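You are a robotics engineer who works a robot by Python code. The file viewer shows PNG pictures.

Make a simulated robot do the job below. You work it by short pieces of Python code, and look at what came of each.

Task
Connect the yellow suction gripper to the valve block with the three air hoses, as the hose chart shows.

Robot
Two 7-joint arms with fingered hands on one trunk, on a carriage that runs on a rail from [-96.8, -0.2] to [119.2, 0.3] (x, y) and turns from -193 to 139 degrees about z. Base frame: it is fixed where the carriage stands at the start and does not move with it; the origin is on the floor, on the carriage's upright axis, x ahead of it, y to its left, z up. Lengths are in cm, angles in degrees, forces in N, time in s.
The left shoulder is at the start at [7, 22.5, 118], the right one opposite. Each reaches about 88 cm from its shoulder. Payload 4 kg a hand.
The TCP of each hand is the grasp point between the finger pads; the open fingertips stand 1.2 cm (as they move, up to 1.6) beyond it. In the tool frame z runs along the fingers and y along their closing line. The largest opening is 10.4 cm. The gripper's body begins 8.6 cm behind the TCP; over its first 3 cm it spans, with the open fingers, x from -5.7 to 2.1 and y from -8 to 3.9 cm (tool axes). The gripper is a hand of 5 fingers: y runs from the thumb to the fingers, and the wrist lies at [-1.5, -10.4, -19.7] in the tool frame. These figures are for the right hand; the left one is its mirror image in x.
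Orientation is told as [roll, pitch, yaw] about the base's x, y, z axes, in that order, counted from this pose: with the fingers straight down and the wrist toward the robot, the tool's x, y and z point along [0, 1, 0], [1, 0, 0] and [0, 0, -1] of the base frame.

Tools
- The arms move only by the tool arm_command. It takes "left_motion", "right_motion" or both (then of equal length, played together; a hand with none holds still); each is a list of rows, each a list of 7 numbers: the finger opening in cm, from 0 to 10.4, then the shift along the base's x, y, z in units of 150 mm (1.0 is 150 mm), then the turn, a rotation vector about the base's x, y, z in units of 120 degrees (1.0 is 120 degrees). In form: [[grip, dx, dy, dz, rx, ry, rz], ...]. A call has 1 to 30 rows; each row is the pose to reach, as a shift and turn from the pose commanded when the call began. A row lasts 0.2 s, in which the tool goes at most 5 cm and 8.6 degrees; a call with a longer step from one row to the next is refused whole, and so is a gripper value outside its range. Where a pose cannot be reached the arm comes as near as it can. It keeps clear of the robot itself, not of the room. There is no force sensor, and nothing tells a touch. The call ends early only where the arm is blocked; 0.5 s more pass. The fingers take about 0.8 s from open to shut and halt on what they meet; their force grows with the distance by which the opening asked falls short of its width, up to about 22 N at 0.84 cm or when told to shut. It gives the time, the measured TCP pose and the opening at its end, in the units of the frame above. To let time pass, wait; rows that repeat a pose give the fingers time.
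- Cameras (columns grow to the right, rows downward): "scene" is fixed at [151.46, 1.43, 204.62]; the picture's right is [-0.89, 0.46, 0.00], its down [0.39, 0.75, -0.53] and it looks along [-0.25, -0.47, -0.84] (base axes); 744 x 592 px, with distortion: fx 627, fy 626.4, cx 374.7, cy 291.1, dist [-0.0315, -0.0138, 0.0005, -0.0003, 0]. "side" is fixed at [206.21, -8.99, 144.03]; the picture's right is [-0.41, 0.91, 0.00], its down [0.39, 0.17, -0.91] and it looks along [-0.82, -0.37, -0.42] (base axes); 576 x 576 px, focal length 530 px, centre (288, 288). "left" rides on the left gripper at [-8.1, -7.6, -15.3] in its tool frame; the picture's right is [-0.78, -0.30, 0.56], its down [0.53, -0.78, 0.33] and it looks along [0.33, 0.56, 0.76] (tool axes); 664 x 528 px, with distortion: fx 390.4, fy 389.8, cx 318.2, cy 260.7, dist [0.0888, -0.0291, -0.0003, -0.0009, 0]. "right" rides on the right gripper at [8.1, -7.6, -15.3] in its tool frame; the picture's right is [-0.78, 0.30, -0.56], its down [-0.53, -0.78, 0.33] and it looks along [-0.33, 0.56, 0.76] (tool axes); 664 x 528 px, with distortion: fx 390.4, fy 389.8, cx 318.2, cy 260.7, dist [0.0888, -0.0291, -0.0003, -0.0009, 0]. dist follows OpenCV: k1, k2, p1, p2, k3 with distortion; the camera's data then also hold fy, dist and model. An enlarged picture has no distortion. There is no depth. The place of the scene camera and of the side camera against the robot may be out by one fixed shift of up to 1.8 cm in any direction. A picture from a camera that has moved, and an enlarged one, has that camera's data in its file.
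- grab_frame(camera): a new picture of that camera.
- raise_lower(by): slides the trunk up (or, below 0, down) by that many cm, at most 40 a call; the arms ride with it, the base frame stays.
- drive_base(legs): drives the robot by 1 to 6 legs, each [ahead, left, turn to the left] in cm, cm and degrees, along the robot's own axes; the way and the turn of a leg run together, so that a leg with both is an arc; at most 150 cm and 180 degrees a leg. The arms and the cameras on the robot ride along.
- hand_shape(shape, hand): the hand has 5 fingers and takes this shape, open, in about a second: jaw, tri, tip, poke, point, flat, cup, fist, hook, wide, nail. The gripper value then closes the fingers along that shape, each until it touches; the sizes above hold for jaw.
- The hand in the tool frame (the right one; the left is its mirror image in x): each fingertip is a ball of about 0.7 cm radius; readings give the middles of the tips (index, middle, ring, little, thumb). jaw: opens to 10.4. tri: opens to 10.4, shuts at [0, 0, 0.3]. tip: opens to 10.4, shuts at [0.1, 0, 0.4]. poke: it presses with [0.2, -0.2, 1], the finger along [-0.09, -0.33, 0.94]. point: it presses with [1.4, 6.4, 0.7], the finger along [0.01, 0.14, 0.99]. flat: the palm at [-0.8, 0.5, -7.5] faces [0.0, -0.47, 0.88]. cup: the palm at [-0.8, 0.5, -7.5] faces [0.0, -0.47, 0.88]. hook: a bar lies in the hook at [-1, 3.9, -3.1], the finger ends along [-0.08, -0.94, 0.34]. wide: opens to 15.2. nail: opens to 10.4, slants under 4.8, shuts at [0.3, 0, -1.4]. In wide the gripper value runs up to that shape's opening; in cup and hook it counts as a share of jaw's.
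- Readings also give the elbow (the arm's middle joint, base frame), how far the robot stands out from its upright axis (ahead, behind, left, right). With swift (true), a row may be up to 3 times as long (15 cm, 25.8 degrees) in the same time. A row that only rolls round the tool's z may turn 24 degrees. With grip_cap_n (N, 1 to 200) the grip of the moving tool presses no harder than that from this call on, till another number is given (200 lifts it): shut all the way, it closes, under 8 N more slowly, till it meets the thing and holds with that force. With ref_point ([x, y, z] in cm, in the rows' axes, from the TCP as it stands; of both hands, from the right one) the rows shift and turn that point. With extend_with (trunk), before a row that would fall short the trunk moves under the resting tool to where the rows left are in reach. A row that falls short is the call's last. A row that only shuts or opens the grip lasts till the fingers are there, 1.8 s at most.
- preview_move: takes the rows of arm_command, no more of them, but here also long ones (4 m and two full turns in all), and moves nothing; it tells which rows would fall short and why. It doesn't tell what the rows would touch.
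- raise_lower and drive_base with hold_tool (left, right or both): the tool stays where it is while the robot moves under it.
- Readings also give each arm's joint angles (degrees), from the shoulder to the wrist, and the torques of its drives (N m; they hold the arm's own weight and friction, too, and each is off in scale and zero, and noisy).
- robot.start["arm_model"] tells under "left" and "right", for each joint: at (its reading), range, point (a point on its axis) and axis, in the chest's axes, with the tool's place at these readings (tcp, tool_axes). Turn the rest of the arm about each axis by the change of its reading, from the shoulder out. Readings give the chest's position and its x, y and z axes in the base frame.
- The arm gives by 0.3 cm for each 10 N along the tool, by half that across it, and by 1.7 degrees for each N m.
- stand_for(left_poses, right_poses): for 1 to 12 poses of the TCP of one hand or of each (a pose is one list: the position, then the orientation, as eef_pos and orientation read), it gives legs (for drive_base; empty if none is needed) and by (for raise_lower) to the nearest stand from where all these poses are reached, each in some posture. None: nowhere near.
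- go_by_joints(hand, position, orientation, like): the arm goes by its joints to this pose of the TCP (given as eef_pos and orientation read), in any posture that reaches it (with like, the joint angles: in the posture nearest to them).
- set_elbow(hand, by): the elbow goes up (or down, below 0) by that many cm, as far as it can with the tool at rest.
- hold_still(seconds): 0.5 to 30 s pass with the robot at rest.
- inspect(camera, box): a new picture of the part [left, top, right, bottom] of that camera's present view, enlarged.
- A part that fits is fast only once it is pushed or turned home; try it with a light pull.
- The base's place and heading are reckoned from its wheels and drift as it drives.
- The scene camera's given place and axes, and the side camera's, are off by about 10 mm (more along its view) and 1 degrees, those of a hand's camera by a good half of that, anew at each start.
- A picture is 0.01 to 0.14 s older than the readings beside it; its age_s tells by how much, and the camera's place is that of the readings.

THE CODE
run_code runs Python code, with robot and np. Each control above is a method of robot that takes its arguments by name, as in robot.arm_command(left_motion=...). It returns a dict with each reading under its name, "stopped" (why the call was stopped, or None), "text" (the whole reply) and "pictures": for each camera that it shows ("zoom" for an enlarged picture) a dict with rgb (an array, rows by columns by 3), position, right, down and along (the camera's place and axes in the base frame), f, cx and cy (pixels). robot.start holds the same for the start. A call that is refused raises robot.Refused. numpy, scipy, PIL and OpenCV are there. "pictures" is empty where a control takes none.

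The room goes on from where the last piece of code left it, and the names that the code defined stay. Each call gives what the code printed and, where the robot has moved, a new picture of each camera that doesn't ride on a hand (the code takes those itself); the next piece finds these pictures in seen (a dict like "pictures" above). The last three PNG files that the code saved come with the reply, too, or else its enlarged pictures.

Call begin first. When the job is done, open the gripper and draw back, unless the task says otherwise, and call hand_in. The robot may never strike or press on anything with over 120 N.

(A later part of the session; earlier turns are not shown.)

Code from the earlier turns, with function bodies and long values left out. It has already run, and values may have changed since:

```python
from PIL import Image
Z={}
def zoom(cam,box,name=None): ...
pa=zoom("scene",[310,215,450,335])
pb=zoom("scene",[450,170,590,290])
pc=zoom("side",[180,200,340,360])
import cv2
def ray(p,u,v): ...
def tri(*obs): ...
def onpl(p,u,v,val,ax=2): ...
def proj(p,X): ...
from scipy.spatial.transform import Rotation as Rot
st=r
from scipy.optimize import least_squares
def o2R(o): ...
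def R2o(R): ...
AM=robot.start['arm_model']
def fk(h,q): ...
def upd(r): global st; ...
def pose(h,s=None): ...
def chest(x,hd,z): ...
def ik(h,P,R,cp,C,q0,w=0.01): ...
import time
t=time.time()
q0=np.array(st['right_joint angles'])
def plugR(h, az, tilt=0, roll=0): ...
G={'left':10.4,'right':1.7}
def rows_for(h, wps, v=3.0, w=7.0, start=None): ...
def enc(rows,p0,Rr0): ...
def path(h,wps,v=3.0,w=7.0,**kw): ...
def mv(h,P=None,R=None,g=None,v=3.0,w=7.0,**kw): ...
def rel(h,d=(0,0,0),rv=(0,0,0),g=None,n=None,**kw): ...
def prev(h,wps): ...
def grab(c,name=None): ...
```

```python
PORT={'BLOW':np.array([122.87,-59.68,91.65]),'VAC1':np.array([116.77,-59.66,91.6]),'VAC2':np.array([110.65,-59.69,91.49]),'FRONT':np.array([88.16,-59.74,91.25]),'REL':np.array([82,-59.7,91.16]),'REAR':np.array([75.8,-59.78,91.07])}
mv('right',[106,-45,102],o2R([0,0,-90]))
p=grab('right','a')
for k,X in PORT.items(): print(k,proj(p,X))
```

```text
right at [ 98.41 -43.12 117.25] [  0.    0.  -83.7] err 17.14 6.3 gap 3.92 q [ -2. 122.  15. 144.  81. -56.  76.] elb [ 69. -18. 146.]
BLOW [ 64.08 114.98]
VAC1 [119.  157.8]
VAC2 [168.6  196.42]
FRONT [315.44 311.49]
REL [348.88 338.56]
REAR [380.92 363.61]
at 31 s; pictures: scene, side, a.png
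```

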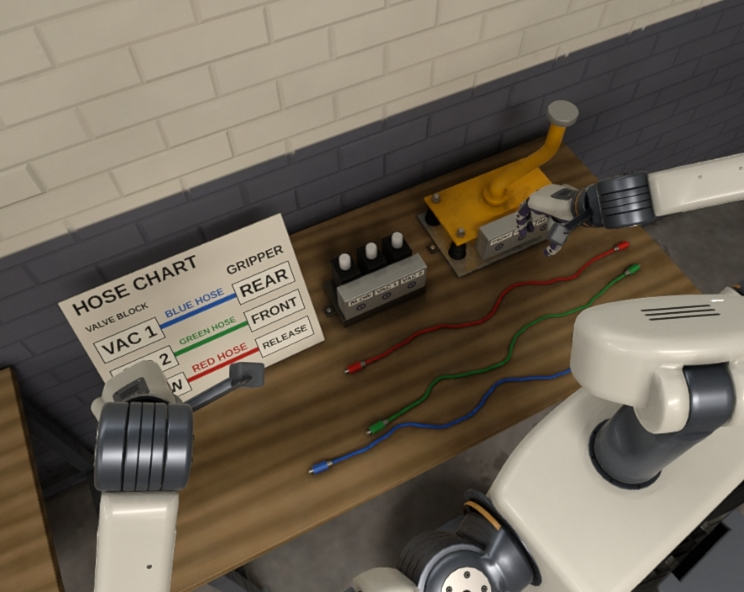

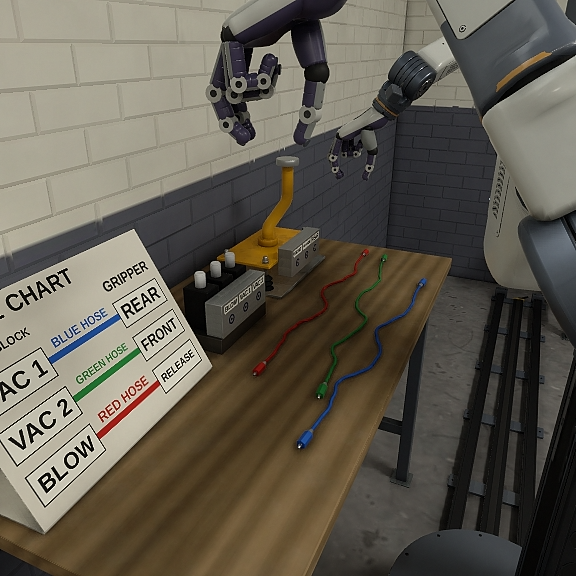

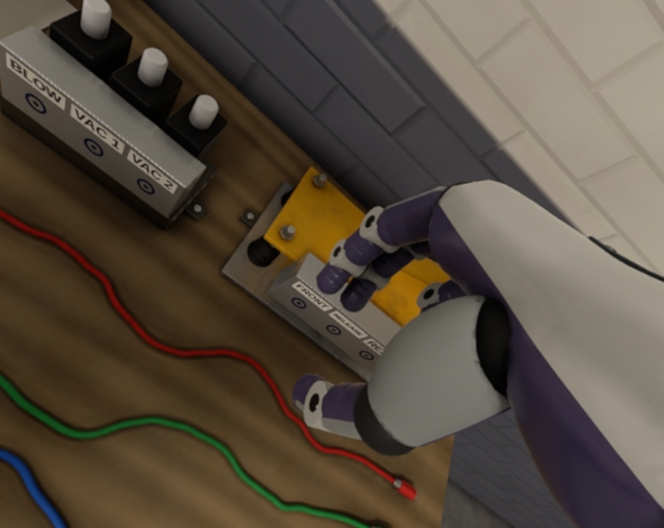

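```python
print(st['text'][:900])
def zat(cam,X,half_cm=None,name=None,half_px=None,base=None):
    p=base or grab(cam);c=proj(p,X);H,W=p['rgb'].shape[:2]
    dist=(np.array(X)-p['position'])@p['along']
    hx=half_px or max(half_cm*p['f']/dist,W/12+1);hy=hx*H/W
    cx=np.clip(c[0],hx,W-hx);cy=np.clip(c[1],hy,H-hy)
    z=zoom(cam,[round(cx-hx),round(cy-hy),round(cx+hx),round(cy+hy)],name);z['st']=st;z['cam']=cam
    return z
def rings(p,dbg=False):
    im=cv2.GaussianBlur(p['rgb'].astype(np.float32),(0,0),1.0);R_,G_,B_=im[...,0],im[...,1],im[...,2]
    m=((B_-np.maximum(R_,G_))/(im.sum(2)+30)>0.055).astype(np.uint8)
    cs,hi=cv2.findContours(m,cv2.RETR_CCOMP,cv2.CHAIN_APPROX_NONE);out=[]
    for i,c in enumerate(cs):
        if hi[0][i][3]==-1 and hi[0][i][2]!=-1 and len(c)>30:
            j=hi[0][i][2];kids=[]
            while j!=-1: kids.append(cs[j]);j=hi[0][j][0]
            k=max(kids,key=len)
            if len(k)<15: continue
            e=cv2.fitEllipse(c);e2=cv2.fitEllipse(k)
            if np.hypot(e[0][0]-e2[0][0],e[0][1]-e2[0][1])<0.08*max(e[1]) and max(e2[1])>0.45*max(e[1]):
                out.append(((np.array(e[0])+e2[0])/2,max(e[1]),max(e2[1])))
    return out
z=zoom('right',[10,70,180,205],'a');z['st']=st
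print(rings(z)); print(rings(pa),rings(pb),rings(pc))
VIEWS=[z]
z=zoom('right',[270,270,400,375],'b');z['st']=st;print(rings(z));VIEWS.append(z)
```

```text
time_s: 30.5
left_eef_pos: [161.74, -31.29, 135.08]
left_orientation: [-0.3, -0.2, -80.9]
left_finger_gap: 3.91
left_shape: tri
left_fingertips: [[-0.86, 2.72, 0.42], [0.86, 2.72, 0.35], [2.46, -0.66, -5.49], [3.68, -0.85, -6.19], [0.06, -2.67, 0.26]]
left_joint angles: [115.8, 81.1, -61.8, 116.0, 96.6, -105.6, 34.9]
left_joint torques: [7.02, -3.3, 4.69, -2.83, -0.49, 0.56, 0.26]
left_elbow: [174.6, -2.96, 131.97]
right_eef_pos: [98.41, -43.12, 117.25]
right_orientation: [0.0, 0.0, -83.7]
right_finger_gap: 3.92
right_shape: tri
right_fingertips: [[0.89, 2.72, 0.36], [-0.89, 2.7, 0.44], [-2.52, -0.69, -5.54], [-3.76, -0.83, -6.25], [-0.04, -2.77, 0.31]]
right_joint angles: [-2.2, 122.4, 15.3, 144.0, 81.4, -55.8, 75.5]
right_joint torques: [4.62, 10.95, 4.8, -2.64, -0.57, 0.1, -0.06]
right_elbow: [68.98, -17.97, 146.32]
right hand out of reach, approached as far as the arm can: row 4 (row
[(array([511.47, 446.52]), 78.24158477783203, 61.28089904785156), (array([320.03, 299.24]), 87.1552505493164, 66.71499633789062), (array([113.12, 139.79]), 97.49951934814453, 74.2860336303711)]
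[(array([278.18, 451.48]), 47.05982971191406, 37.450965881347656), (array([404.07, 396.73]), 46.294761657714844, 36.79526138305664), (array([527.24, 343.12]), 45.97787094116211, 36.48487854003906)] [(array([267.91, 378.12]), 44.906036376953125, 35.601348876953125), (array([379.05, 329.83]), 44.2699089050293, 35.83735656738281), (array([488.05, 282.34]), 44.43794250488281, 36.19327163696289)] [(array([186.32, 427.51]), 35.23353576660156, 27.765369415283203), (array([236.68, 384.37]), 33.843299865722656, 26.00638198852539), (array([282.93, 344.65]), 32.05629348754883, 24.715150833129883)]
[(array([488.12, 425.95]), 76.08898162841797, 59.453399658203125), (array([324.77, 300.25]), 78.16019439697266, 59.94870376586914), (array([150.57, 166.16]), 80.93313598632812, 61.3515510559082)]
at 31 s; pictures: a.png, b.png
```

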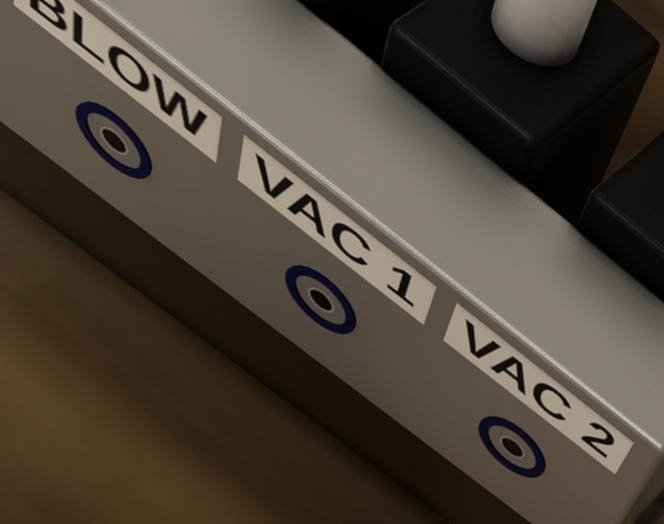

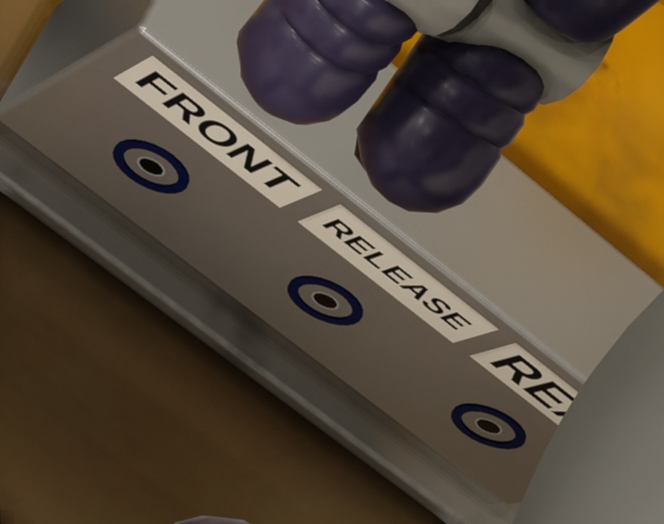

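```python
def path(h,wps,v=3.0,w=7.0,**kw):
    rows=rows_for(h,wps,v,w);p0,Rr0=pose(h)
    i=0;ok=True
    while i<len(rows):
        n=min(30,len(rows)-i)
        while n>1 and max(np.linalg.norm(Rot.from_matrix(R@Rr0.T).as_rotvec()) for _,_,R in rows[i:i+n])>np.radians(115): n-=1
        ch=rows[i:i+n]
        r=upd(robot.arm_command(**{h+'_motion':enc(ch,p0,Rr0)},**kw));G[h]=ch[-1][0]
        for l in r['text'].split('\n'):
            if 'reach' in l or 'block' in l or 'short' in l: print('!!',l);ok=False
        if r['stopped'] or not ok: ok=False;break
        p0,Rr0=ch[-1][1],ch[-1][2];i+=n
    p,R=pose(h)
    print(h,'at',p,R2o(R),'err',round(np.linalg.norm(p-rows[-1][1]),2),round(np.degrees(np.linalg.norm(Rot.from_matrix(R@rows[-1][2].T).as_rotvec())),1),'gap',st[h+'_finger_gap'],'q',np.round(st[h+'_joint angles']),'elb',np.round(st[h+'_elbow']))
    return ok
mv('right',[104,-52,115],o2R([0,0,-90]))
upd(robot.set_elbow(hand='right',by=-20));print(st['right_elbow'],st['right_joint angles'])
prev('right',[([108,-49,100],None,None)])
```

```text
right at [103.96 -52.04 114.94] [  0.2   0.1 -90.1] err 0.08 0.2 gap 3.92 q [-31. 136.  34. 128.  76. -55.  90.] elb [ 77. -29. 149.]
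[71.84, -32.34, 135.27] [-65.3, 120.1, 75.2, 128.3, 67.4, -80.2, 80.7]
every row is in reach
right fingertips at the last pose, as now bent (base frame): [[108.9, -51.7, 99.8], [107.1, -51.7, 99.7], [105.5, -48.3, 105.7], [104.3, -48.2, 106.4], [108.0, -46.2, 99.9]]
at 34 s; pictures: scene, side
```

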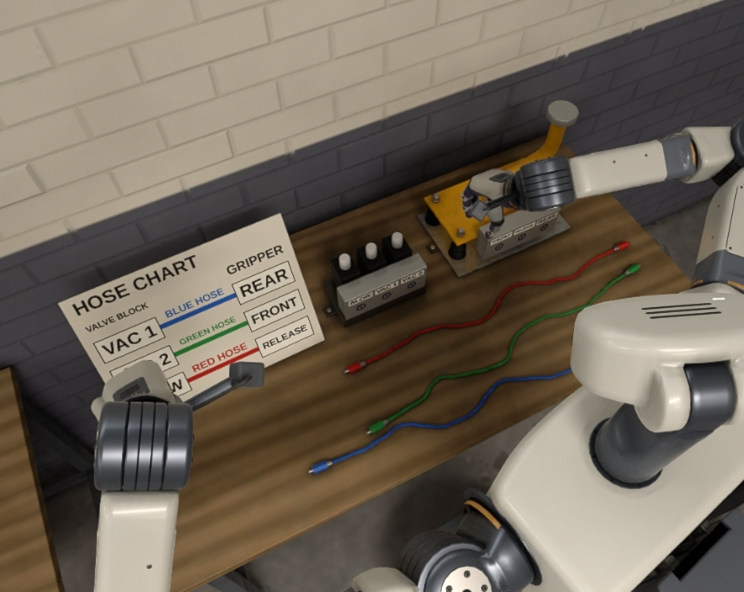

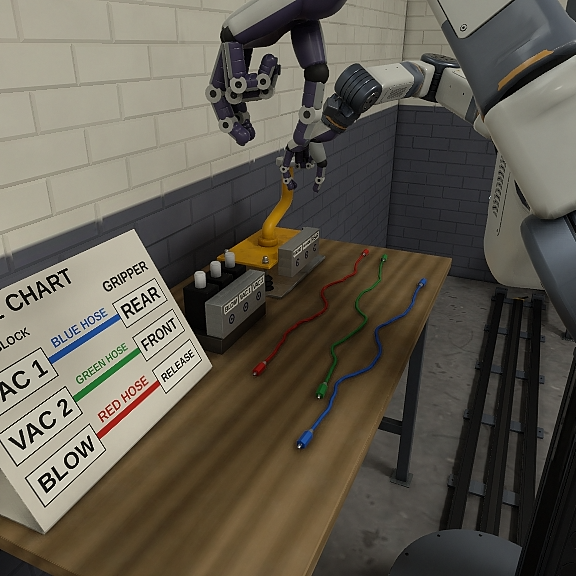

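```python
def cur_chest(): return np.array(st['chest position'],float),np.array(st['chest axes'],float).T
def simj(h,q1,n=10):
    cp,C=cur_chest();q0=np.array(st[h+'_joint angles'])
    for s in np.linspace(0,1,n+1):
        p,R,pts=fk(h,q0+(np.array(q1)-q0)*s);print(round(s,1),'tcp',(C@p+cp).round(),'wrist',(C@pts[5]+cp).round(),'elb',(C@pts[3]+cp).round())
cp,C=cur_chest()
for P,o in [([112,-52,120],[0,0,-90]),([95,-50,128],[0,0,-90])]:
    q,e,m,el=ik('right',P,o2R(o),cp,C,np.array([90,30,-85,110,70,-90,90.]));print(q.round(),e,m,el)
    simj('right',q)
```

```text
[117.  44. -98. 121.  75. -87.  87.] 0.0004870566186785128 22.86795489577044 [ 78.75 -37.18 139.44]
0.0 tcp [104. -52. 115.] wrist [102. -42. 135.] elb [ 72. -32. 135.]
0.1 tcp [ 95. -53. 117.] wrist [ 97. -42. 136.] elb [ 68. -27. 137.]
0.2 tcp [ 89. -53. 118.] wrist [ 91. -42. 137.] elb [ 66. -22. 136.]
0.3 tcp [ 85. -52. 117.] wrist [ 87. -41. 136.] elb [ 64. -19. 133.]
0.4 tcp [ 86. -52. 115.] wrist [ 85. -41. 135.] elb [ 63. -18. 128.]
0.5 tcp [ 89. -52. 113.] wrist [ 86. -42. 133.] elb [ 64. -20. 124.]
0.6 tcp [ 96. -53. 113.] wrist [ 89. -44. 133.] elb [ 66. -24. 122.]
0.7 tcp [102. -53. 114.] wrist [ 94. -45. 134.] elb [ 69. -29. 122.]
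0.8 tcp [108. -52. 116.] wrist [100. -45. 136.] elb [ 72. -34. 126.]
0.9 tcp [112. -52. 118.] wrist [106. -43. 138.] elb [ 75. -37. 132.]
1.0 tcp [112. -52. 120.] wrist [111. -42. 140.] elb [ 79. -37. 139.]
[121.  72. -85. 123.  84. -95.  59.] 0.0006290038313493222 19.97814206837451 [ 67.29 -26.53 134.65]
0.0 tcp [104. -52. 115.] wrist [102. -42. 135.] elb [ 72. -32. 135.]
0.1 tcp [ 97. -53. 118.] wrist [ 98. -42. 137.] elb [ 69. -28. 138.]
0.2 tcp [ 90. -53. 121.] wrist [ 94. -41. 139.] elb [ 67. -23. 139.]
0.3 tcp [ 86. -52. 122.] wrist [ 89. -40. 141.] elb [ 65. -19. 138.]
0.4 tcp [ 83. -50. 122.] wrist [ 86. -40. 141.] elb [ 64. -17. 135.]
0.5 tcp [ 83. -50. 121.] wrist [ 84. -39. 141.] elb [ 63. -17. 132.]
0.6 tcp [ 85. -50. 121.] wrist [ 84. -39. 141.] elb [ 63. -18. 129.]
0.7 tcp [ 88. -50. 122.] wrist [ 85. -40. 141.] elb [ 64. -20. 128.]
0.8 tcp [ 91. -50. 123.] wrist [ 88. -41. 143.] elb [ 65. -23. 129.]
0.9 tcp [ 94. -50. 125.] wrist [ 91. -40. 145.] elb [ 66. -25. 131.]
1.0 tcp [ 95. -50. 128.] wrist [ 94. -40. 148.] elb [ 67. -27. 135.]
at 34 s; pictures: none, as the robot has not moved
```

```python
upd(robot.go_by_joints(hand='right',position=[112,-52,120],orientation=[0,0,-90],like=[117,44,-98,121,75,-87,87]))
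print(pose('right')[0],st['right_joint angles'],st['right_elbow'])
OFF=np.array([2.2,0,0])
def survey(cam,names,save=None):
    X=np.mean([PORT[n] for n in names],0)+OFF
    z=zat(cam,X,11,save);rs=rings(z);print([r[0].round() for r in rs],[proj(z,PORT[n]+OFF).round() for n in names]);VIEWS.append(z);return z
VB=['BLOW','VAC1','VAC2'];GB=['FRONT','REL','REAR']
if mv('right',[108,-48,100],o2R([0,0,-90])):
    survey('right',VB,'a')
    if mv('right',[116,-46,95],plugR('right',-60,30,20)):
        survey('right',VB,'b');grab('right','c')
```

```text
[111.91 -52.11 119.94] [113.4, 44.7, -94.4, 120.9, 73.8, -88.9, 85.6] [78.8, -37.79, 137.85]
right at [108.14 -48.05  99.85] [ -0.1  -0.2 -89.8] err 0.21 0.3 gap 3.92 q [  93.   51. -111.  133.   41.  -80.  102.] elb [ 76. -38. 128.]
[array([475., 386.]), array([317., 275.]), array([134., 146.])] [array([145., 126.]), array([325., 258.]), array([480., 371.])]
right at [115.96 -45.83  95.28] [  29.8   20.2 -150.4] err 0.33 0.4 gap 3.92 q [  62.   37.  -90.  128.   33. -101.  173.] elb [ 82. -39. 115.]
[array([114., 417.]), array([267., 295.]), array([409., 182.])] [array([ 78., 381.]), array([237., 260.]), array([383., 149.])]
at 46 s; pictures: scene, side, a.png, b.png, c.png
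```

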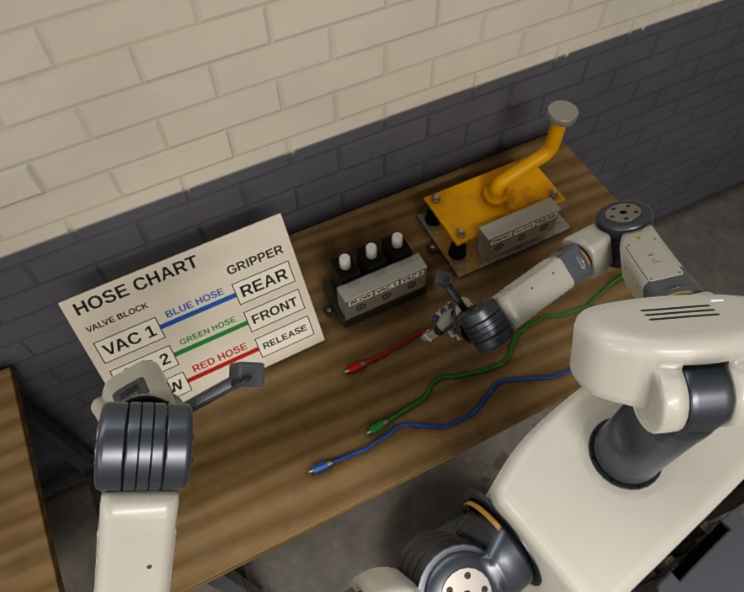

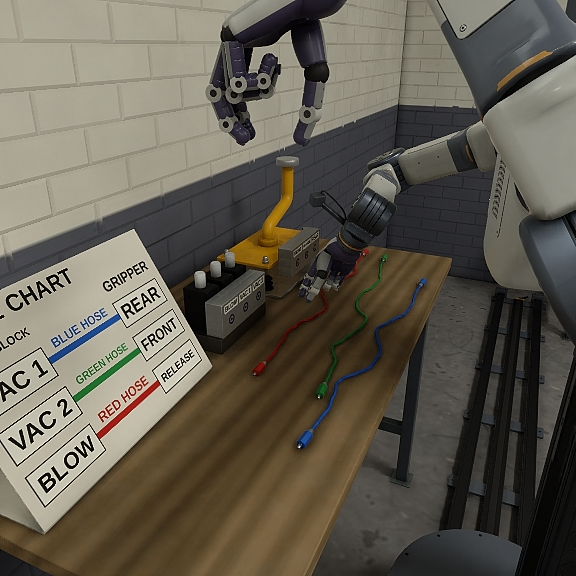

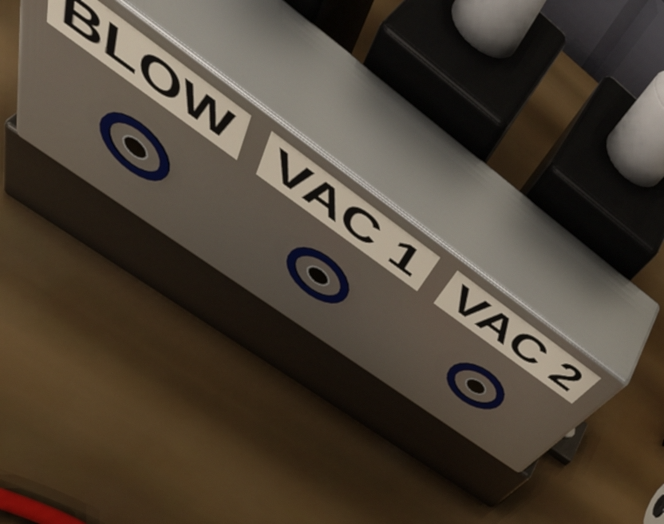

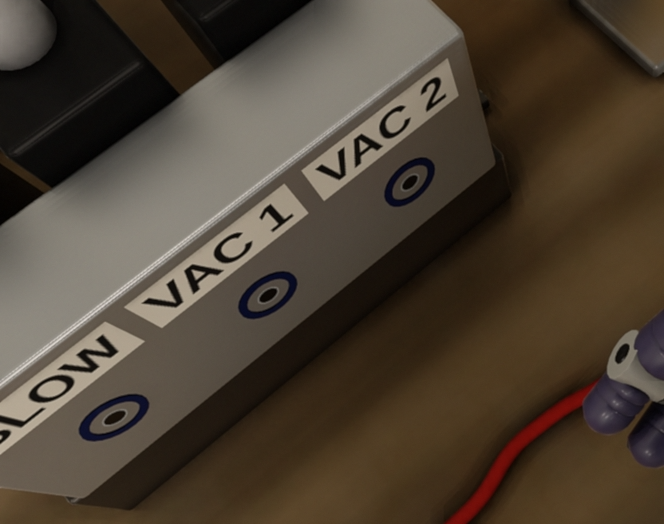

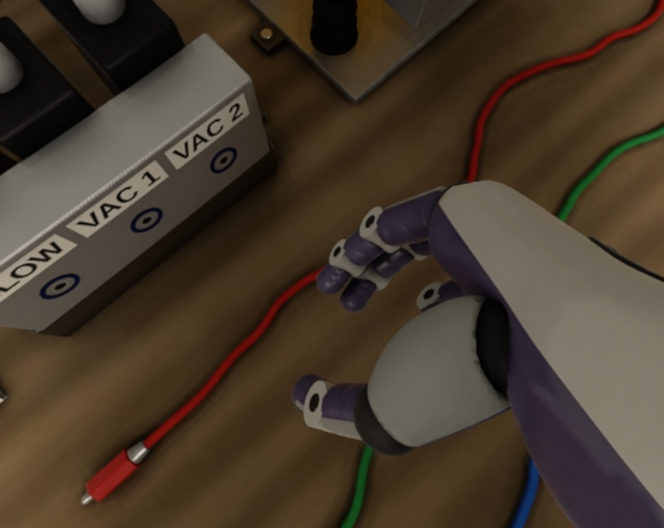

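```python
zr1=zoom('right',[60,420,180,516],'r1');zr1['st']=st
for P,R in [([124,-47,98],plugR('right',-45,40,-10)),([118,-42,92],plugR('right',-20,25,-20)),([122,-50,97],plugR('right',-15,10,10))]:
    if not mv('right',P,R): break
    survey('right',VB)
mv('right',[130,-50,94],plugR('right',0,0,0))
grab('right','c')
```

```text
right at [123.86 -47.14  98.01] [  40.2  -10.1 -134.7] err 0.2 0.4 gap 3.92 q [  75.   14. -112.  120.   17. -115.  172.] elb [ 96. -43. 118.]
[array([184., 352.]), array([358., 288.])] [array([154., 321.]), array([331., 261.]), array([487., 209.])]
right at [117.98 -42.04  91.94] [  24.9  -19.8 -110.4] err 0.07 0.5 gap 3.92 q [  71.   23. -126.  129.   -2. -111.  153.] elb [ 90. -42. 116.]
[array([515., 309.]), array([340., 275.]), array([146., 238.])] [array([137., 216.]), array([329., 256.]), array([503., 294.])]
right at [122.21 -49.94  97.  ] [  10.2    9.9 -104.5] err 0.22 0.5 gap 3.92 q [ 82.  29. -99. 113.  49. -83. 118.] elb [ 88. -43. 123.]
[array([165., 235.])] [array([156., 204.]), array([333., 260.]), array([489., 308.])]
right at [129.99 -49.87  93.97] [ -0.4  -0.3 -90.2] err 0.13 0.5 gap 3.92 q [  83.   10. -107.  100.   43.  -85.  110.] elb [ 98. -44. 123.]
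at 52 s; pictures: scene, side, r1.png, c.png
```

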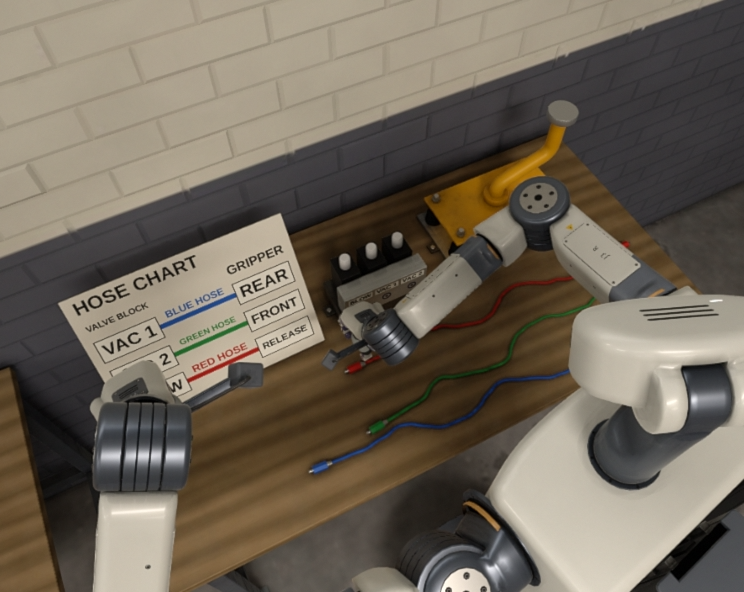

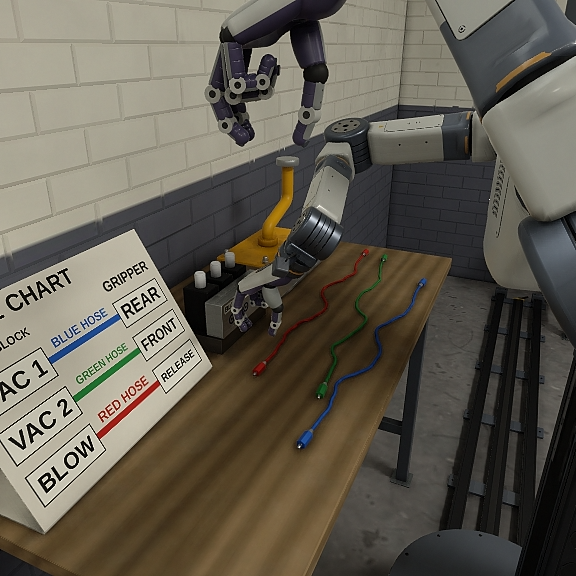

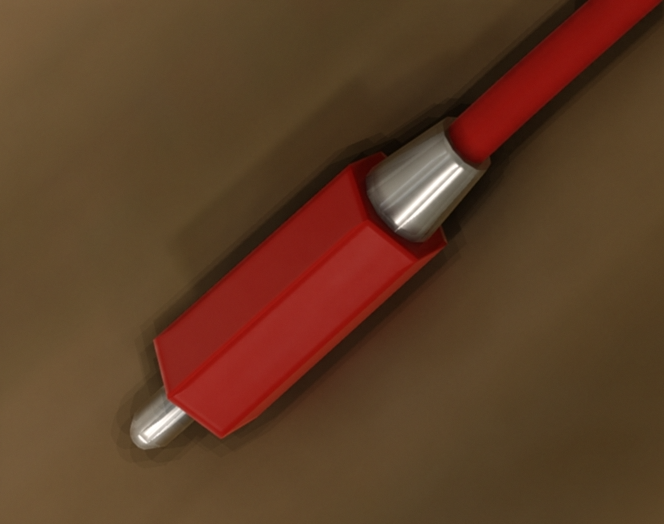

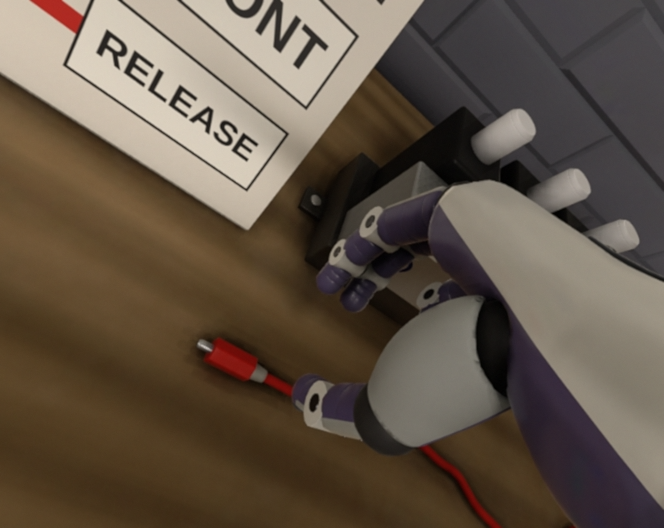

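```python
zr2=zoom('right',[176,314,288,403],'r2');zr2['st']=st
def camR(p): 
    M=np.array([p['right'],p['down'],p['along']],float).T;U,_,Vt=np.linalg.svd(M);return U@Vt
CAL={'right':np.zeros(6),'left':np.zeros(6),'scene':np.zeros(6),'side':np.zeros(6)}
def cor(p,c):
    if isinstance(c,str): c=CAL[c]
    M=camR(p);q=dict(p);q['position']=np.array(p['position'])+M@c[:3];M2=M@Rot.from_rotvec(np.radians(c[3:])).as_matrix()
    q['right'],q['down'],q['along']=M2.T;return q
OBS=[]
for vi,z in enumerate(VIEWS):
    for r_ in rings(z):
        k=min(PORT,key=lambda n:np.linalg.norm(proj(z,PORT[n]+OFF)-r_[0]));OBS.append((vi,k,r_[0]))
def ports_of(x):
    a=np.radians(x[3]);u=np.array([np.cos(a),np.sin(a),0]);P={}
    for i,n in enumerate(VB): P[n]=x[:3]+(1-i)*x[4]*u
    for i,n in enumerate(GB): P[n]=x[:3]+(-x[5]+(1-i)*x[4])*u
    return P
def res(x):
    P=ports_of(x);c=x[6:12];out=[]
    for vi,k,uv in OBS:
        z=cor(cor(VIEWS[vi],c),x[12+6*vi:18+6*vi]);out+=list((proj(z,P[k])-uv)/1.0)
    out+=list(c[:3]/0.4)+list(c[3:]/0.4)
    for vi in range(len(VIEWS)): out+=list(x[12+6*vi:15+6*vi]/0.06)+list(x[15+6*vi:18+6*vi]/0.1)
    return np.array(out)
s=least_squares(res,np.r_[PORT['VAC1']+OFF,0,6.1,34.8,np.zeros(6+6*len(VIEWS))])
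print(s.x[:12],s.cost,len(OBS));print(np.sqrt(np.diag(np.linalg.inv(s.jac.T@s.jac)))[:12]);print(s.x[12:].reshape(-1,6))
CAL['right']=s.x[6:12];PW=ports_of(s.x);print(PW)
```

```text
[119.31 -58.63  91.45  -0.03   5.97  33.75  -0.75  -0.13   0.18  -0.14   0.06   0.32] 3.814175600426617 18
[0.08 0.11 0.14 0.26 0.02 0.15 0.13 0.15 0.17 0.27 0.17 0.18]
[[ 0.02  0.01  0.02 -0.03  0.06  0.  ]
 [ 0.   -0.    0.    0.01 -0.    0.  ]
 [-0.01  0.   -0.01  0.   -0.02  0.  ]
 [ 0.02 -0.03 -0.    0.03  0.02  0.03]
 [-0.03  0.01 -0.   -0.02 -0.04 -0.  ]
 [ 0.   -0.02 -0.01  0.04  0.   -0.  ]
 [-0.02  0.03  0.   -0.03 -0.03 -0.01]]
{'BLOW': array([125.28, -58.63,  91.45]), 'VAC1': array([119.31, -58.63,  91.45]), 'VAC2': array([113.35, -58.62,  91.45]), 'FRONT': array([ 91.53, -58.61,  91.45]), 'REL': array([ 85.56, -58.61,  91.45]), 'REAR': array([ 79.6 , -58.6 ,  91.45])}
at 52 s; pictures: r2.png
```

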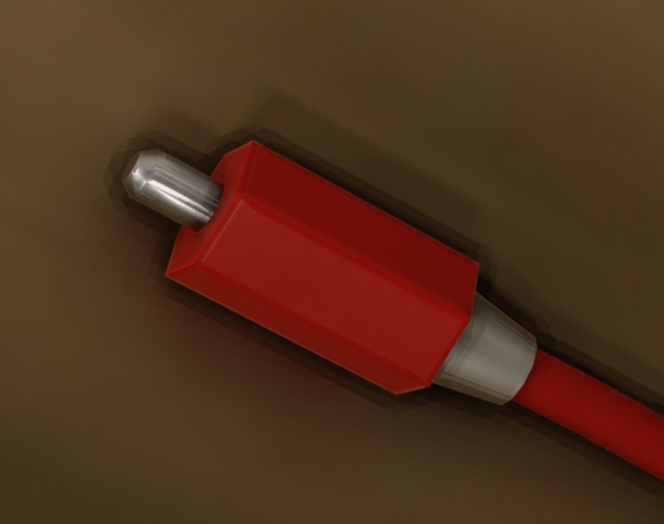

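```python
def plugpts(x,Rr,L):
    # x: front-face centre(3), az, pitch, roll ; local: X axis toward tip, Y left, Z up
    M=Rot.from_euler('ZYX',[x[3],-x[4],x[5]],degrees=True).as_matrix();d={}
    for k in range(6):
        a=np.radians(60*k);v=np.array([0,Rr*np.cos(a),Rr*np.sin(a)])
        d['f%d'%k]=x[:3]+M@v;d['b%d'%k]=x[:3]+M@(v-[L,0,0])
    return d,M
o1={'f3':(154,339),'f2':(169,399),'f1':(222,438),'b3':(352,166),'b2':(366,221),'b1':(416,258),'b0':(446,245)}
o2={'f3':(252,140),'f2':(241,200),'f1':(198,265),'f0':(166,275),'b3':(478,263),'b2':(471,320),'b1':(428,386),'b0':(397,393)}
c1,c2=cor(zr1,'right'),cor(zr2,'right')
def rs_(x):
    d,_=plugpts(x,x[6],x[7]);return np.concatenate([proj(c,d[k])-uv for c,o in [(c1,o1),(c2,o2)] for k,uv in o.items()])
s=least_squares(rs_,[132,-49,86,0,0,0,1,2.8]);print(s.x,s.fun.round(1))
xr=s.x;d,M=plugpts(xr,xr[6],xr[7])
for t in [0,.8,.9,1,1.1,1.2]: print(t,proj(c2,xr[:3]+M[:,0]*t),proj(c1,xr[:3]+M[:,0]*t))
print('px/cm',c2['f']/((xr[:3]-c2['position'])@c2['along']))
z=VIEWS[2];zc=cor(z,'right')
for r_ in rings(z): print(r_[1:],)
print([zc['f']/((PW[n]-zc['position'])@zc['along']) for n in VB])
```

```text
[132.96 -49.25  85.52   0.12   0.96 -29.42   0.79   2.76] [ 4.8  4.7  4.5  2.8  3.8  2.7  1.   3.   5.4  1.4  4.8  4.3  3.4  2.5  3.1 -1.6  0.7 -7.4 -1.4 -2.8  1.3 -1.1  0.9 -3.5  1.5 -5.2  2.2 -3.9 -0.6
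 -2.7]
0 [211.35 205.88] [210.16 382.4 ]
0.8 [141.99 169.5 ] [153.22 434.08]
0.9 [133.2  164.89] [146.06 440.58]
1 [124.38 160.26] [138.89 447.09]
1.1 [115.53 155.62] [131.71 453.61]
1.2 [106.66 150.97] [124.52 460.13]
px/cm 99.20352832171785
(59.713863372802734, 47.94110107421875)
(70.117919921875, 54.22265625)
(85.03305053710938, 64.95649719238281)
[np.float64(34.266844807440634), np.float64(31.703955294233904), np.float64(29.497755981381005)]
at 52 s; pictures: none, as the robot has not moved
```

```python
def prevq(h,wps):
    rows=rows_for(h,wps,10,20);t=robot.preview_move(**{h+'_motion':enc(rows,*pose(h))})['text'];return t.split('\n')[0][:200]
cp,C=cur_chest()
for roll in [0,25,45,60]:
    for n in ['BLOW','VAC2']:
        P=PW[n]+[0,1.5,0];R=plugR('right',-90,10,roll)
        q,e,m,el=ik('right',P,R,cp,C,np.array([70,25,-85,90,60,-100,150.]))
        print(roll,n,q.round(),round(m),el.round(),prevq('right',[(P+[0,6,2],R,None),(P,R,None)]))
```

```text
0 BLOW [  79.   -5. -107.   58.   71. -105.  168.] 4 [107. -42. 121.] right hand would fall short: row 5 (row 5: joint 6, 7 at its end (1 is at the shoulder); short by 0.4 cm and 7.0 degrees; another posture of the arm reaches the last pose; with extend_with the robot l
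0 VAC2 [  81.   16. -107.   81.   68. -104.  172.] 0 [ 95. -44. 122.] right hand would fall short: row 5, 6 (row 5: joint 6, 7 at its end (1 is at the shoulder); short by 1.6 cm and 9.0 degrees; another posture of the arm reaches the last pose; with extend_with the robo
25 BLOW [  65.   13.  -79.   79.   54. -100.  168.] 4 [ 96. -42. 114.] every row is in reach
25 VAC2 [ 63.  32. -78.  94.  56. -97. 165.] 7 [ 85. -40. 115.] every row is in reach
45 BLOW [ 45.  17. -52.  89.  42. -95. 157.] 15 [ 93. -36. 105.] every row is in reach
45 VAC2 [ 42.  36. -50.  99.  51. -90. 153.] 19 [ 82. -33. 108.] every row is in reach
60 BLOW [ 38.  22. -46.  93.  49. -81. 153.] 19 [ 89. -33. 104.] every row is in reach
60 VAC2 [ 31.  37. -38. 100.  57. -80. 144.] 28 [ 80. -29. 105.] every row is in reach
at 52 s; pictures: scene, side
```

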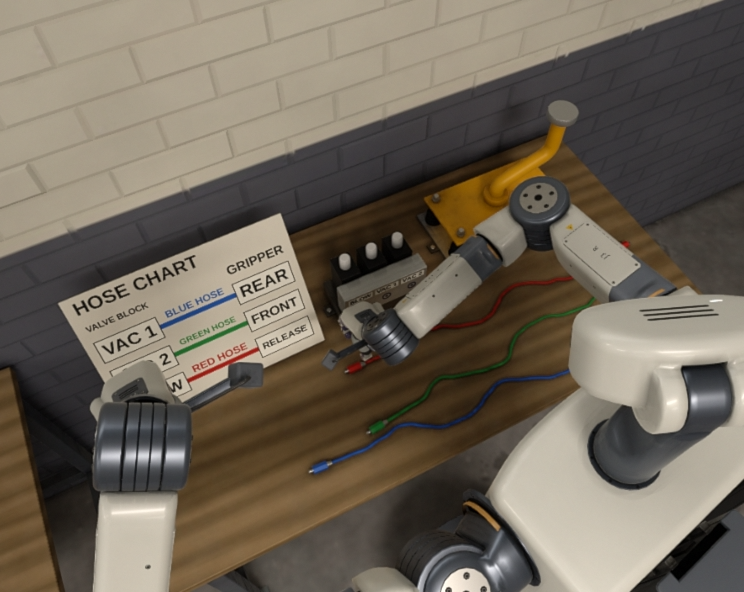

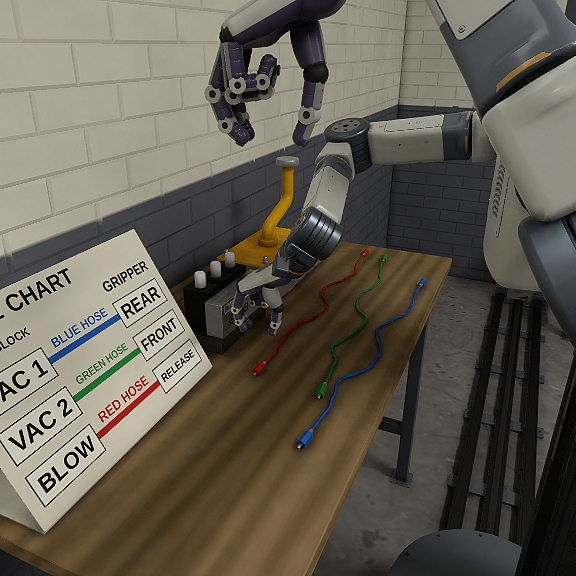

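```python
from PIL import ImageDraw
def grasp_pose(h,F,az,tilt=10,back=1.8,dz=0.12):
    R=plugR(h,az,tilt,0);a=np.array([np.cos(np.radians(az)),np.sin(np.radians(az)),0])
    return np.array(F)-a*back+[0,0,dz]-R[:,2]*0.36,R
def tipsW(h,s=None):
    s=s or st;p,R=pose(h,s);return np.array(s[h+'_fingertips'])@R.T+p
def overlay(z,cam,name,x=None,h=None,pts=(),Rr=0.8,L=2.78):
    c=cor(z,cam);im=Image.fromarray(z['rgb']);d=ImageDraw.Draw(im)
    if x is not None:
        P,M=plugpts(x,Rr,L)
        for k in range(6):
            for a,b in [('f%d'%k,'f%d'%((k+1)%6)),('b%d'%k,'b%d'%((k+1)%6)),('f%d'%k,'b%d'%k)]: d.line([tuple(proj(c,P[a])),tuple(proj(c,P[b]))],fill=(255,255,0))
        d.line([tuple(proj(c,x[:3])),tuple(proj(c,x[:3]+M[:,0]))],fill=(0,255,255))
    if h:
        for T in tipsW(h,z['st'])[[0,1,4]]:
            u=proj(c,T);r_=0.7*c['f']/((T-c['position'])@c['along']);d.ellipse([*(u-r_),*(u+r_)],outline=(0,255,0))
    for X in pts:
        u=proj(c,X);d.ellipse([*(u-3),*(u+3)],outline=(255,0,255))
    im.save(name+'.png')
P,R=grasp_pose('right',xr[:3],xr[3])
mv('right',P+[0,0,2.5],R,g=3.2,v=1.5)
z=zat('right',P+[0,0,1],4.5);overlay(z,'right','a',xr,'right');zr3=z
z=zoom('side',[215,310,311,406],'b');z['st']=st
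```

```text
right at [131.08 -49.33  88.44] [ 10.3   0.4 -89.7] err 0.09 0.5 gap 3.12 q [  75.   14. -109.  100.   31.  -74.  117.] elb [ 96. -43. 119.]
at 53 s; pictures: scene, side, a.png, b.png
```

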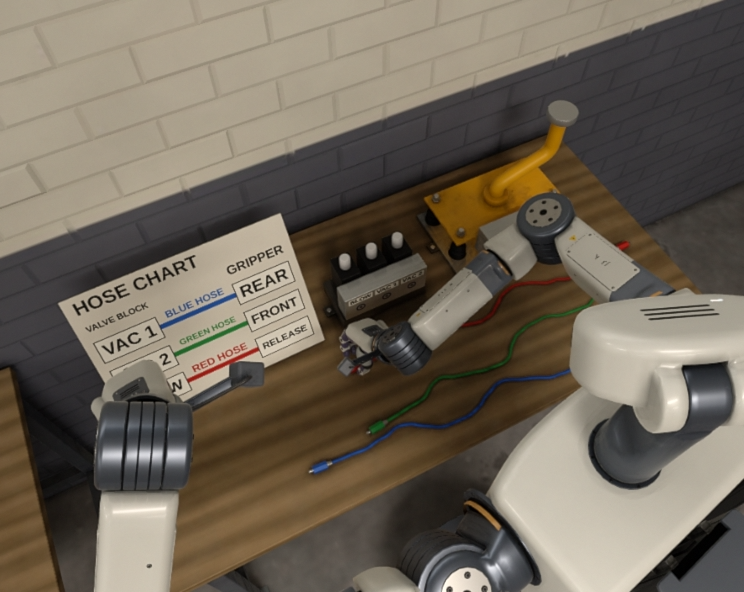

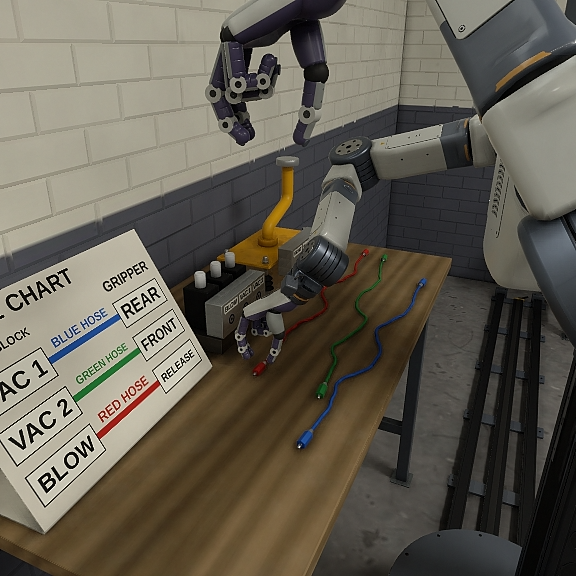

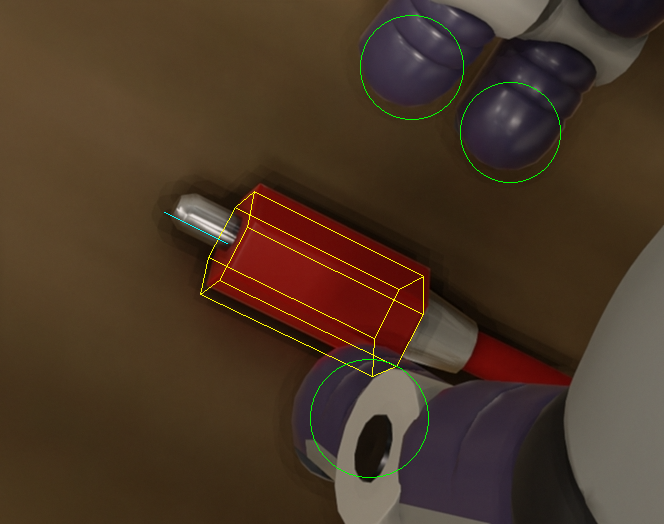

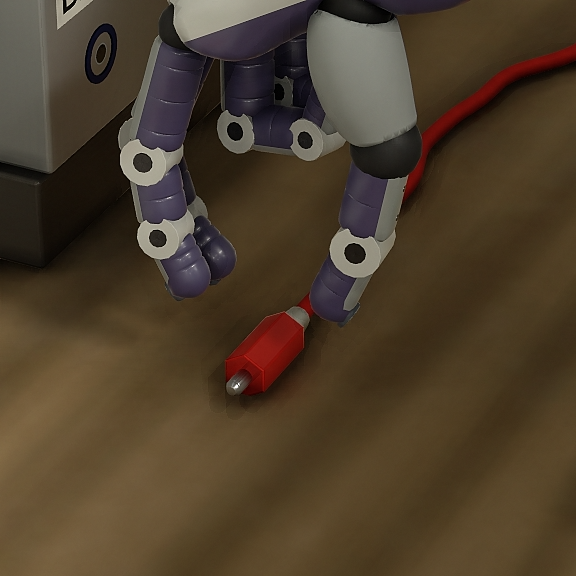

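```python
tipobs={0:(412,53),1:(509,118),4:(352,405)}
V2=VIEWS+[zr1,zr2];nv=len(V2)
def res(x):
    P=ports_of(x);c=x[6:12];out=[];xp=x[12:20];o=20
    cams=[cor(cor(V2[vi],c),x[o+6*vi:o+6+6*vi]) for vi in range(nv)]
    for vi,k,uv in OBS: out+=list((proj(cams[vi],P[k])-uv)/1.0)
    d,_=plugpts(xp,xp[6],xp[7])
    for cc,ob in [(cams[-2],o1),(cams[-1],o2)]:
        for k,uv in ob.items(): out+=list((proj(cc,d[k])-uv)/2.5)
    T=tipsW('right',zr3['st']);cc=cor(zr3,c)
    for k,uv in tipobs.items(): out+=list((proj(cc,T[k])-uv)/6)
    out+=list(c[:3]/0.4)+list(c[3:]/0.4)+[(x[4]-6)/0.01,xp[4]/0.5]
    for vi in range(nv): out+=list(x[o+6*vi:o+3+6*vi]/0.06)+list(x[o+3+6*vi:o+6+6*vi]/0.1)
    return np.array(out)
s=least_squares(res,np.r_[PW['VAC1'],0,6,34,CAL['right'],xr,np.zeros(6*nv)])
print(s.x[:20],s.cost);print(np.sqrt(np.diag(np.linalg.inv(s.jac.T@s.jac)))[:20])
CAL['right']=s.x[6:12];PW=ports_of(s.x);xr=s.x[12:20];print(PW)
overlay(zr3,'right','a',xr,'right')
```

```text
[119.29 -58.55  91.41   0.22   6.    33.87  -0.67   0.07   0.06   0.05   0.05   0.16 132.88 -49.08  85.72   0.05   0.33 -30.11   0.78   2.74] 14.208135506301922
[0.06 0.07 0.12 0.22 0.01 0.13 0.07 0.1  0.12 0.22 0.15 0.15 0.08 0.09 0.17 0.34 0.4  0.94 0.01 0.02]
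{'BLOW': array([125.28, -58.53,  91.41]), 'VAC1': array([119.29, -58.55,  91.41]), 'VAC2': array([113.29, -58.58,  91.41]), 'FRONT': array([ 91.41, -58.66,  91.41]), 'REL': array([ 85.41, -58.68,  91.41]), 'REAR': array([ 79.42, -58.71,  91.41])}
at 53 s; pictures: a.png
```

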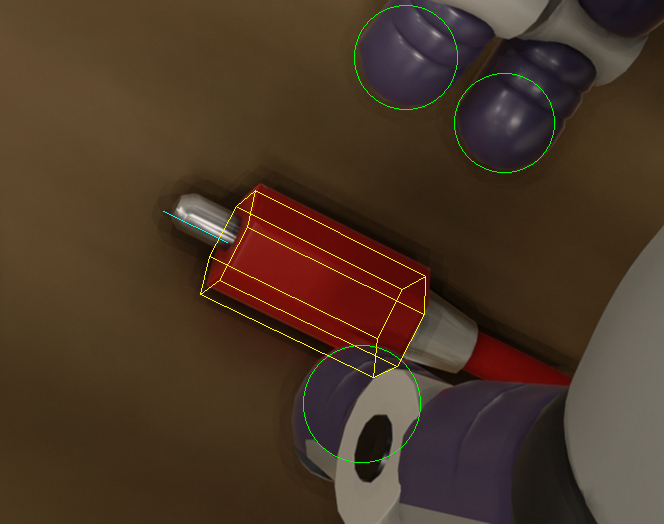

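```python
P,R=grasp_pose('right',[132.8,-49.2,85.7],0,dz=0.08)
mv('right',P,R,g=3.2,v=0.8)
zoom('side',[215,320,311,416],'a')
rel('right',g=1.9);rel('right',g=0)
print(st['right_fingertips'])
z=zat('right',P,4,'b');zh=z
zoom('side',[215,320,311,416],'c')
```

```text
right at [131.15 -49.25  86.37] [ 10.1  -0.2 -90.2] err 0.32 0.3 gap 3.18 q [  73.   13. -110.   98.   28.  -74.  118.] elb [ 96. -43. 117.]
right at [130.93 -49.28  86.21] [ 10.1  -0.2 -90.2] gap 1.85
right at [130.94 -49.33  86.24] [ 10.1  -0.2 -90.2] gap 0.93
[[0.94, 1.18, 0.32], [-0.77, 1.24, 0.41], [-2.49, -0.69, -5.71], [-3.73, -0.77, -6.36], [-0.02, -1.31, 0.35]]
at 56 s; pictures: scene, side, a.png, b.png, c.png
```

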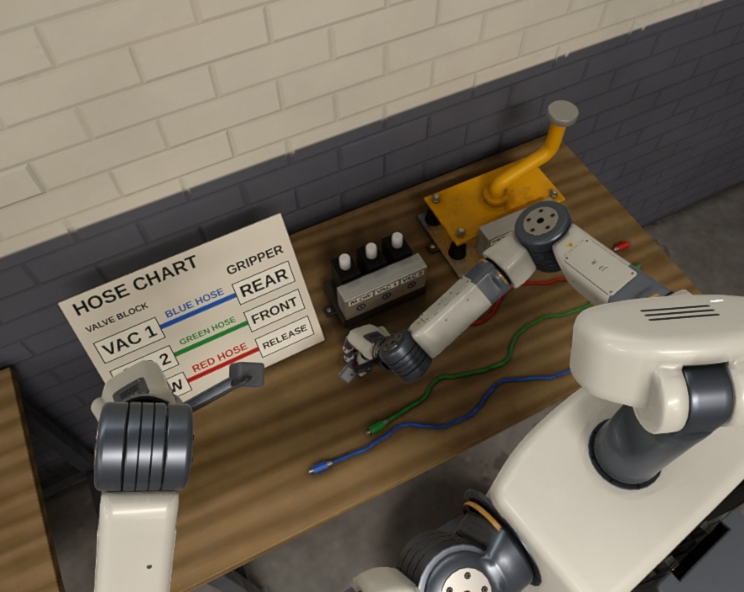

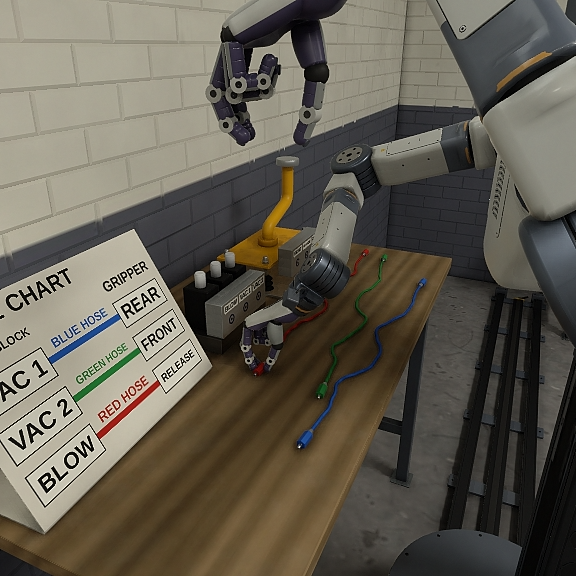

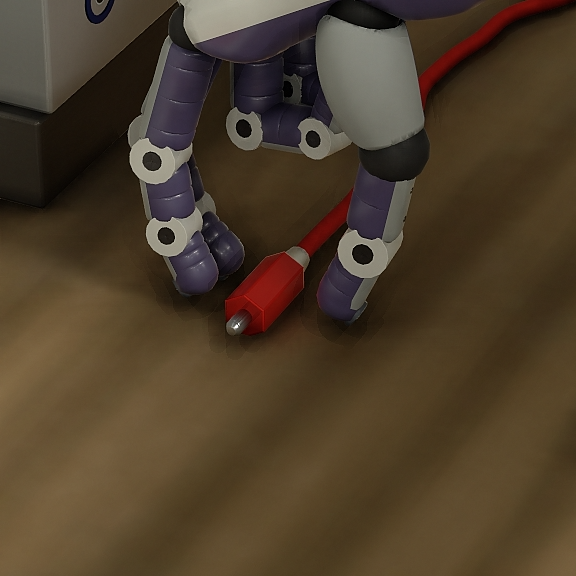

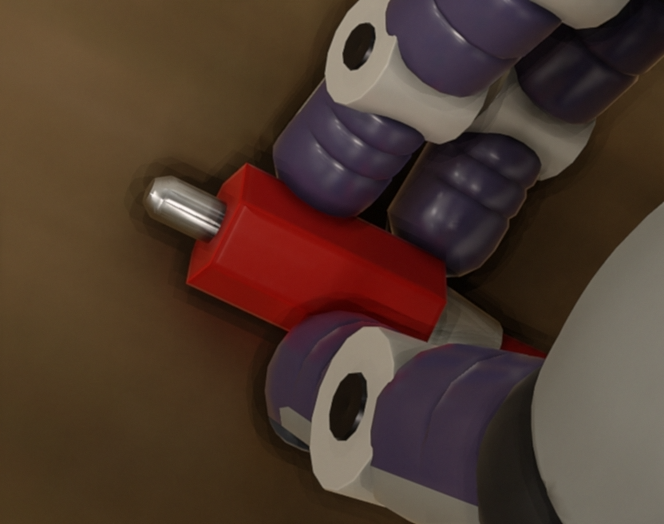

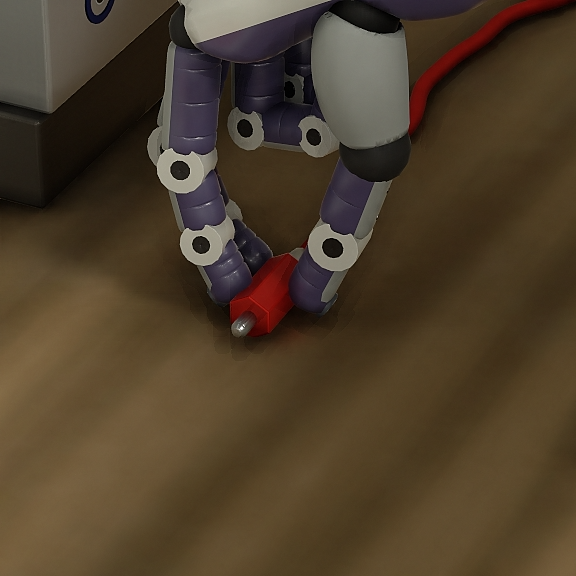

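```python
rel('right',[0,0,3],n=4)
Rins=plugR('right',-90,10,28)
path('right',[([130,-48,93],None,None),([125.3,-50,92.5],Rins,None)],v=1.5,w=6)
print(st['right_fingertips'])
p,R=pose('right');z=zat('right',p+R[:,0]*1,4,'a');zh=z
grab('right','b')
zoom('side',[190,270,286,366],'c')
```

```text
right at [130.82 -49.22  89.33] [ 10.1  -0.1 -90.2] gap 0.2
right at [125.29 -49.98  92.44] [  9.9  27.8 179.9] err 0.06 0.2 gap 0.0 q [  52.   14.  -68.   96.   44. -111.  173.] elb [ 95. -38. 108.]
[[0.48, -0.1, 0.22], [-1.0, -0.82, -0.23], [-2.46, -0.41, -6.6], [-3.63, -0.66, -7.11], [-0.25, 1.02, -0.32]]
at 62 s; pictures: scene, side, a.png, b.png, c.png
```

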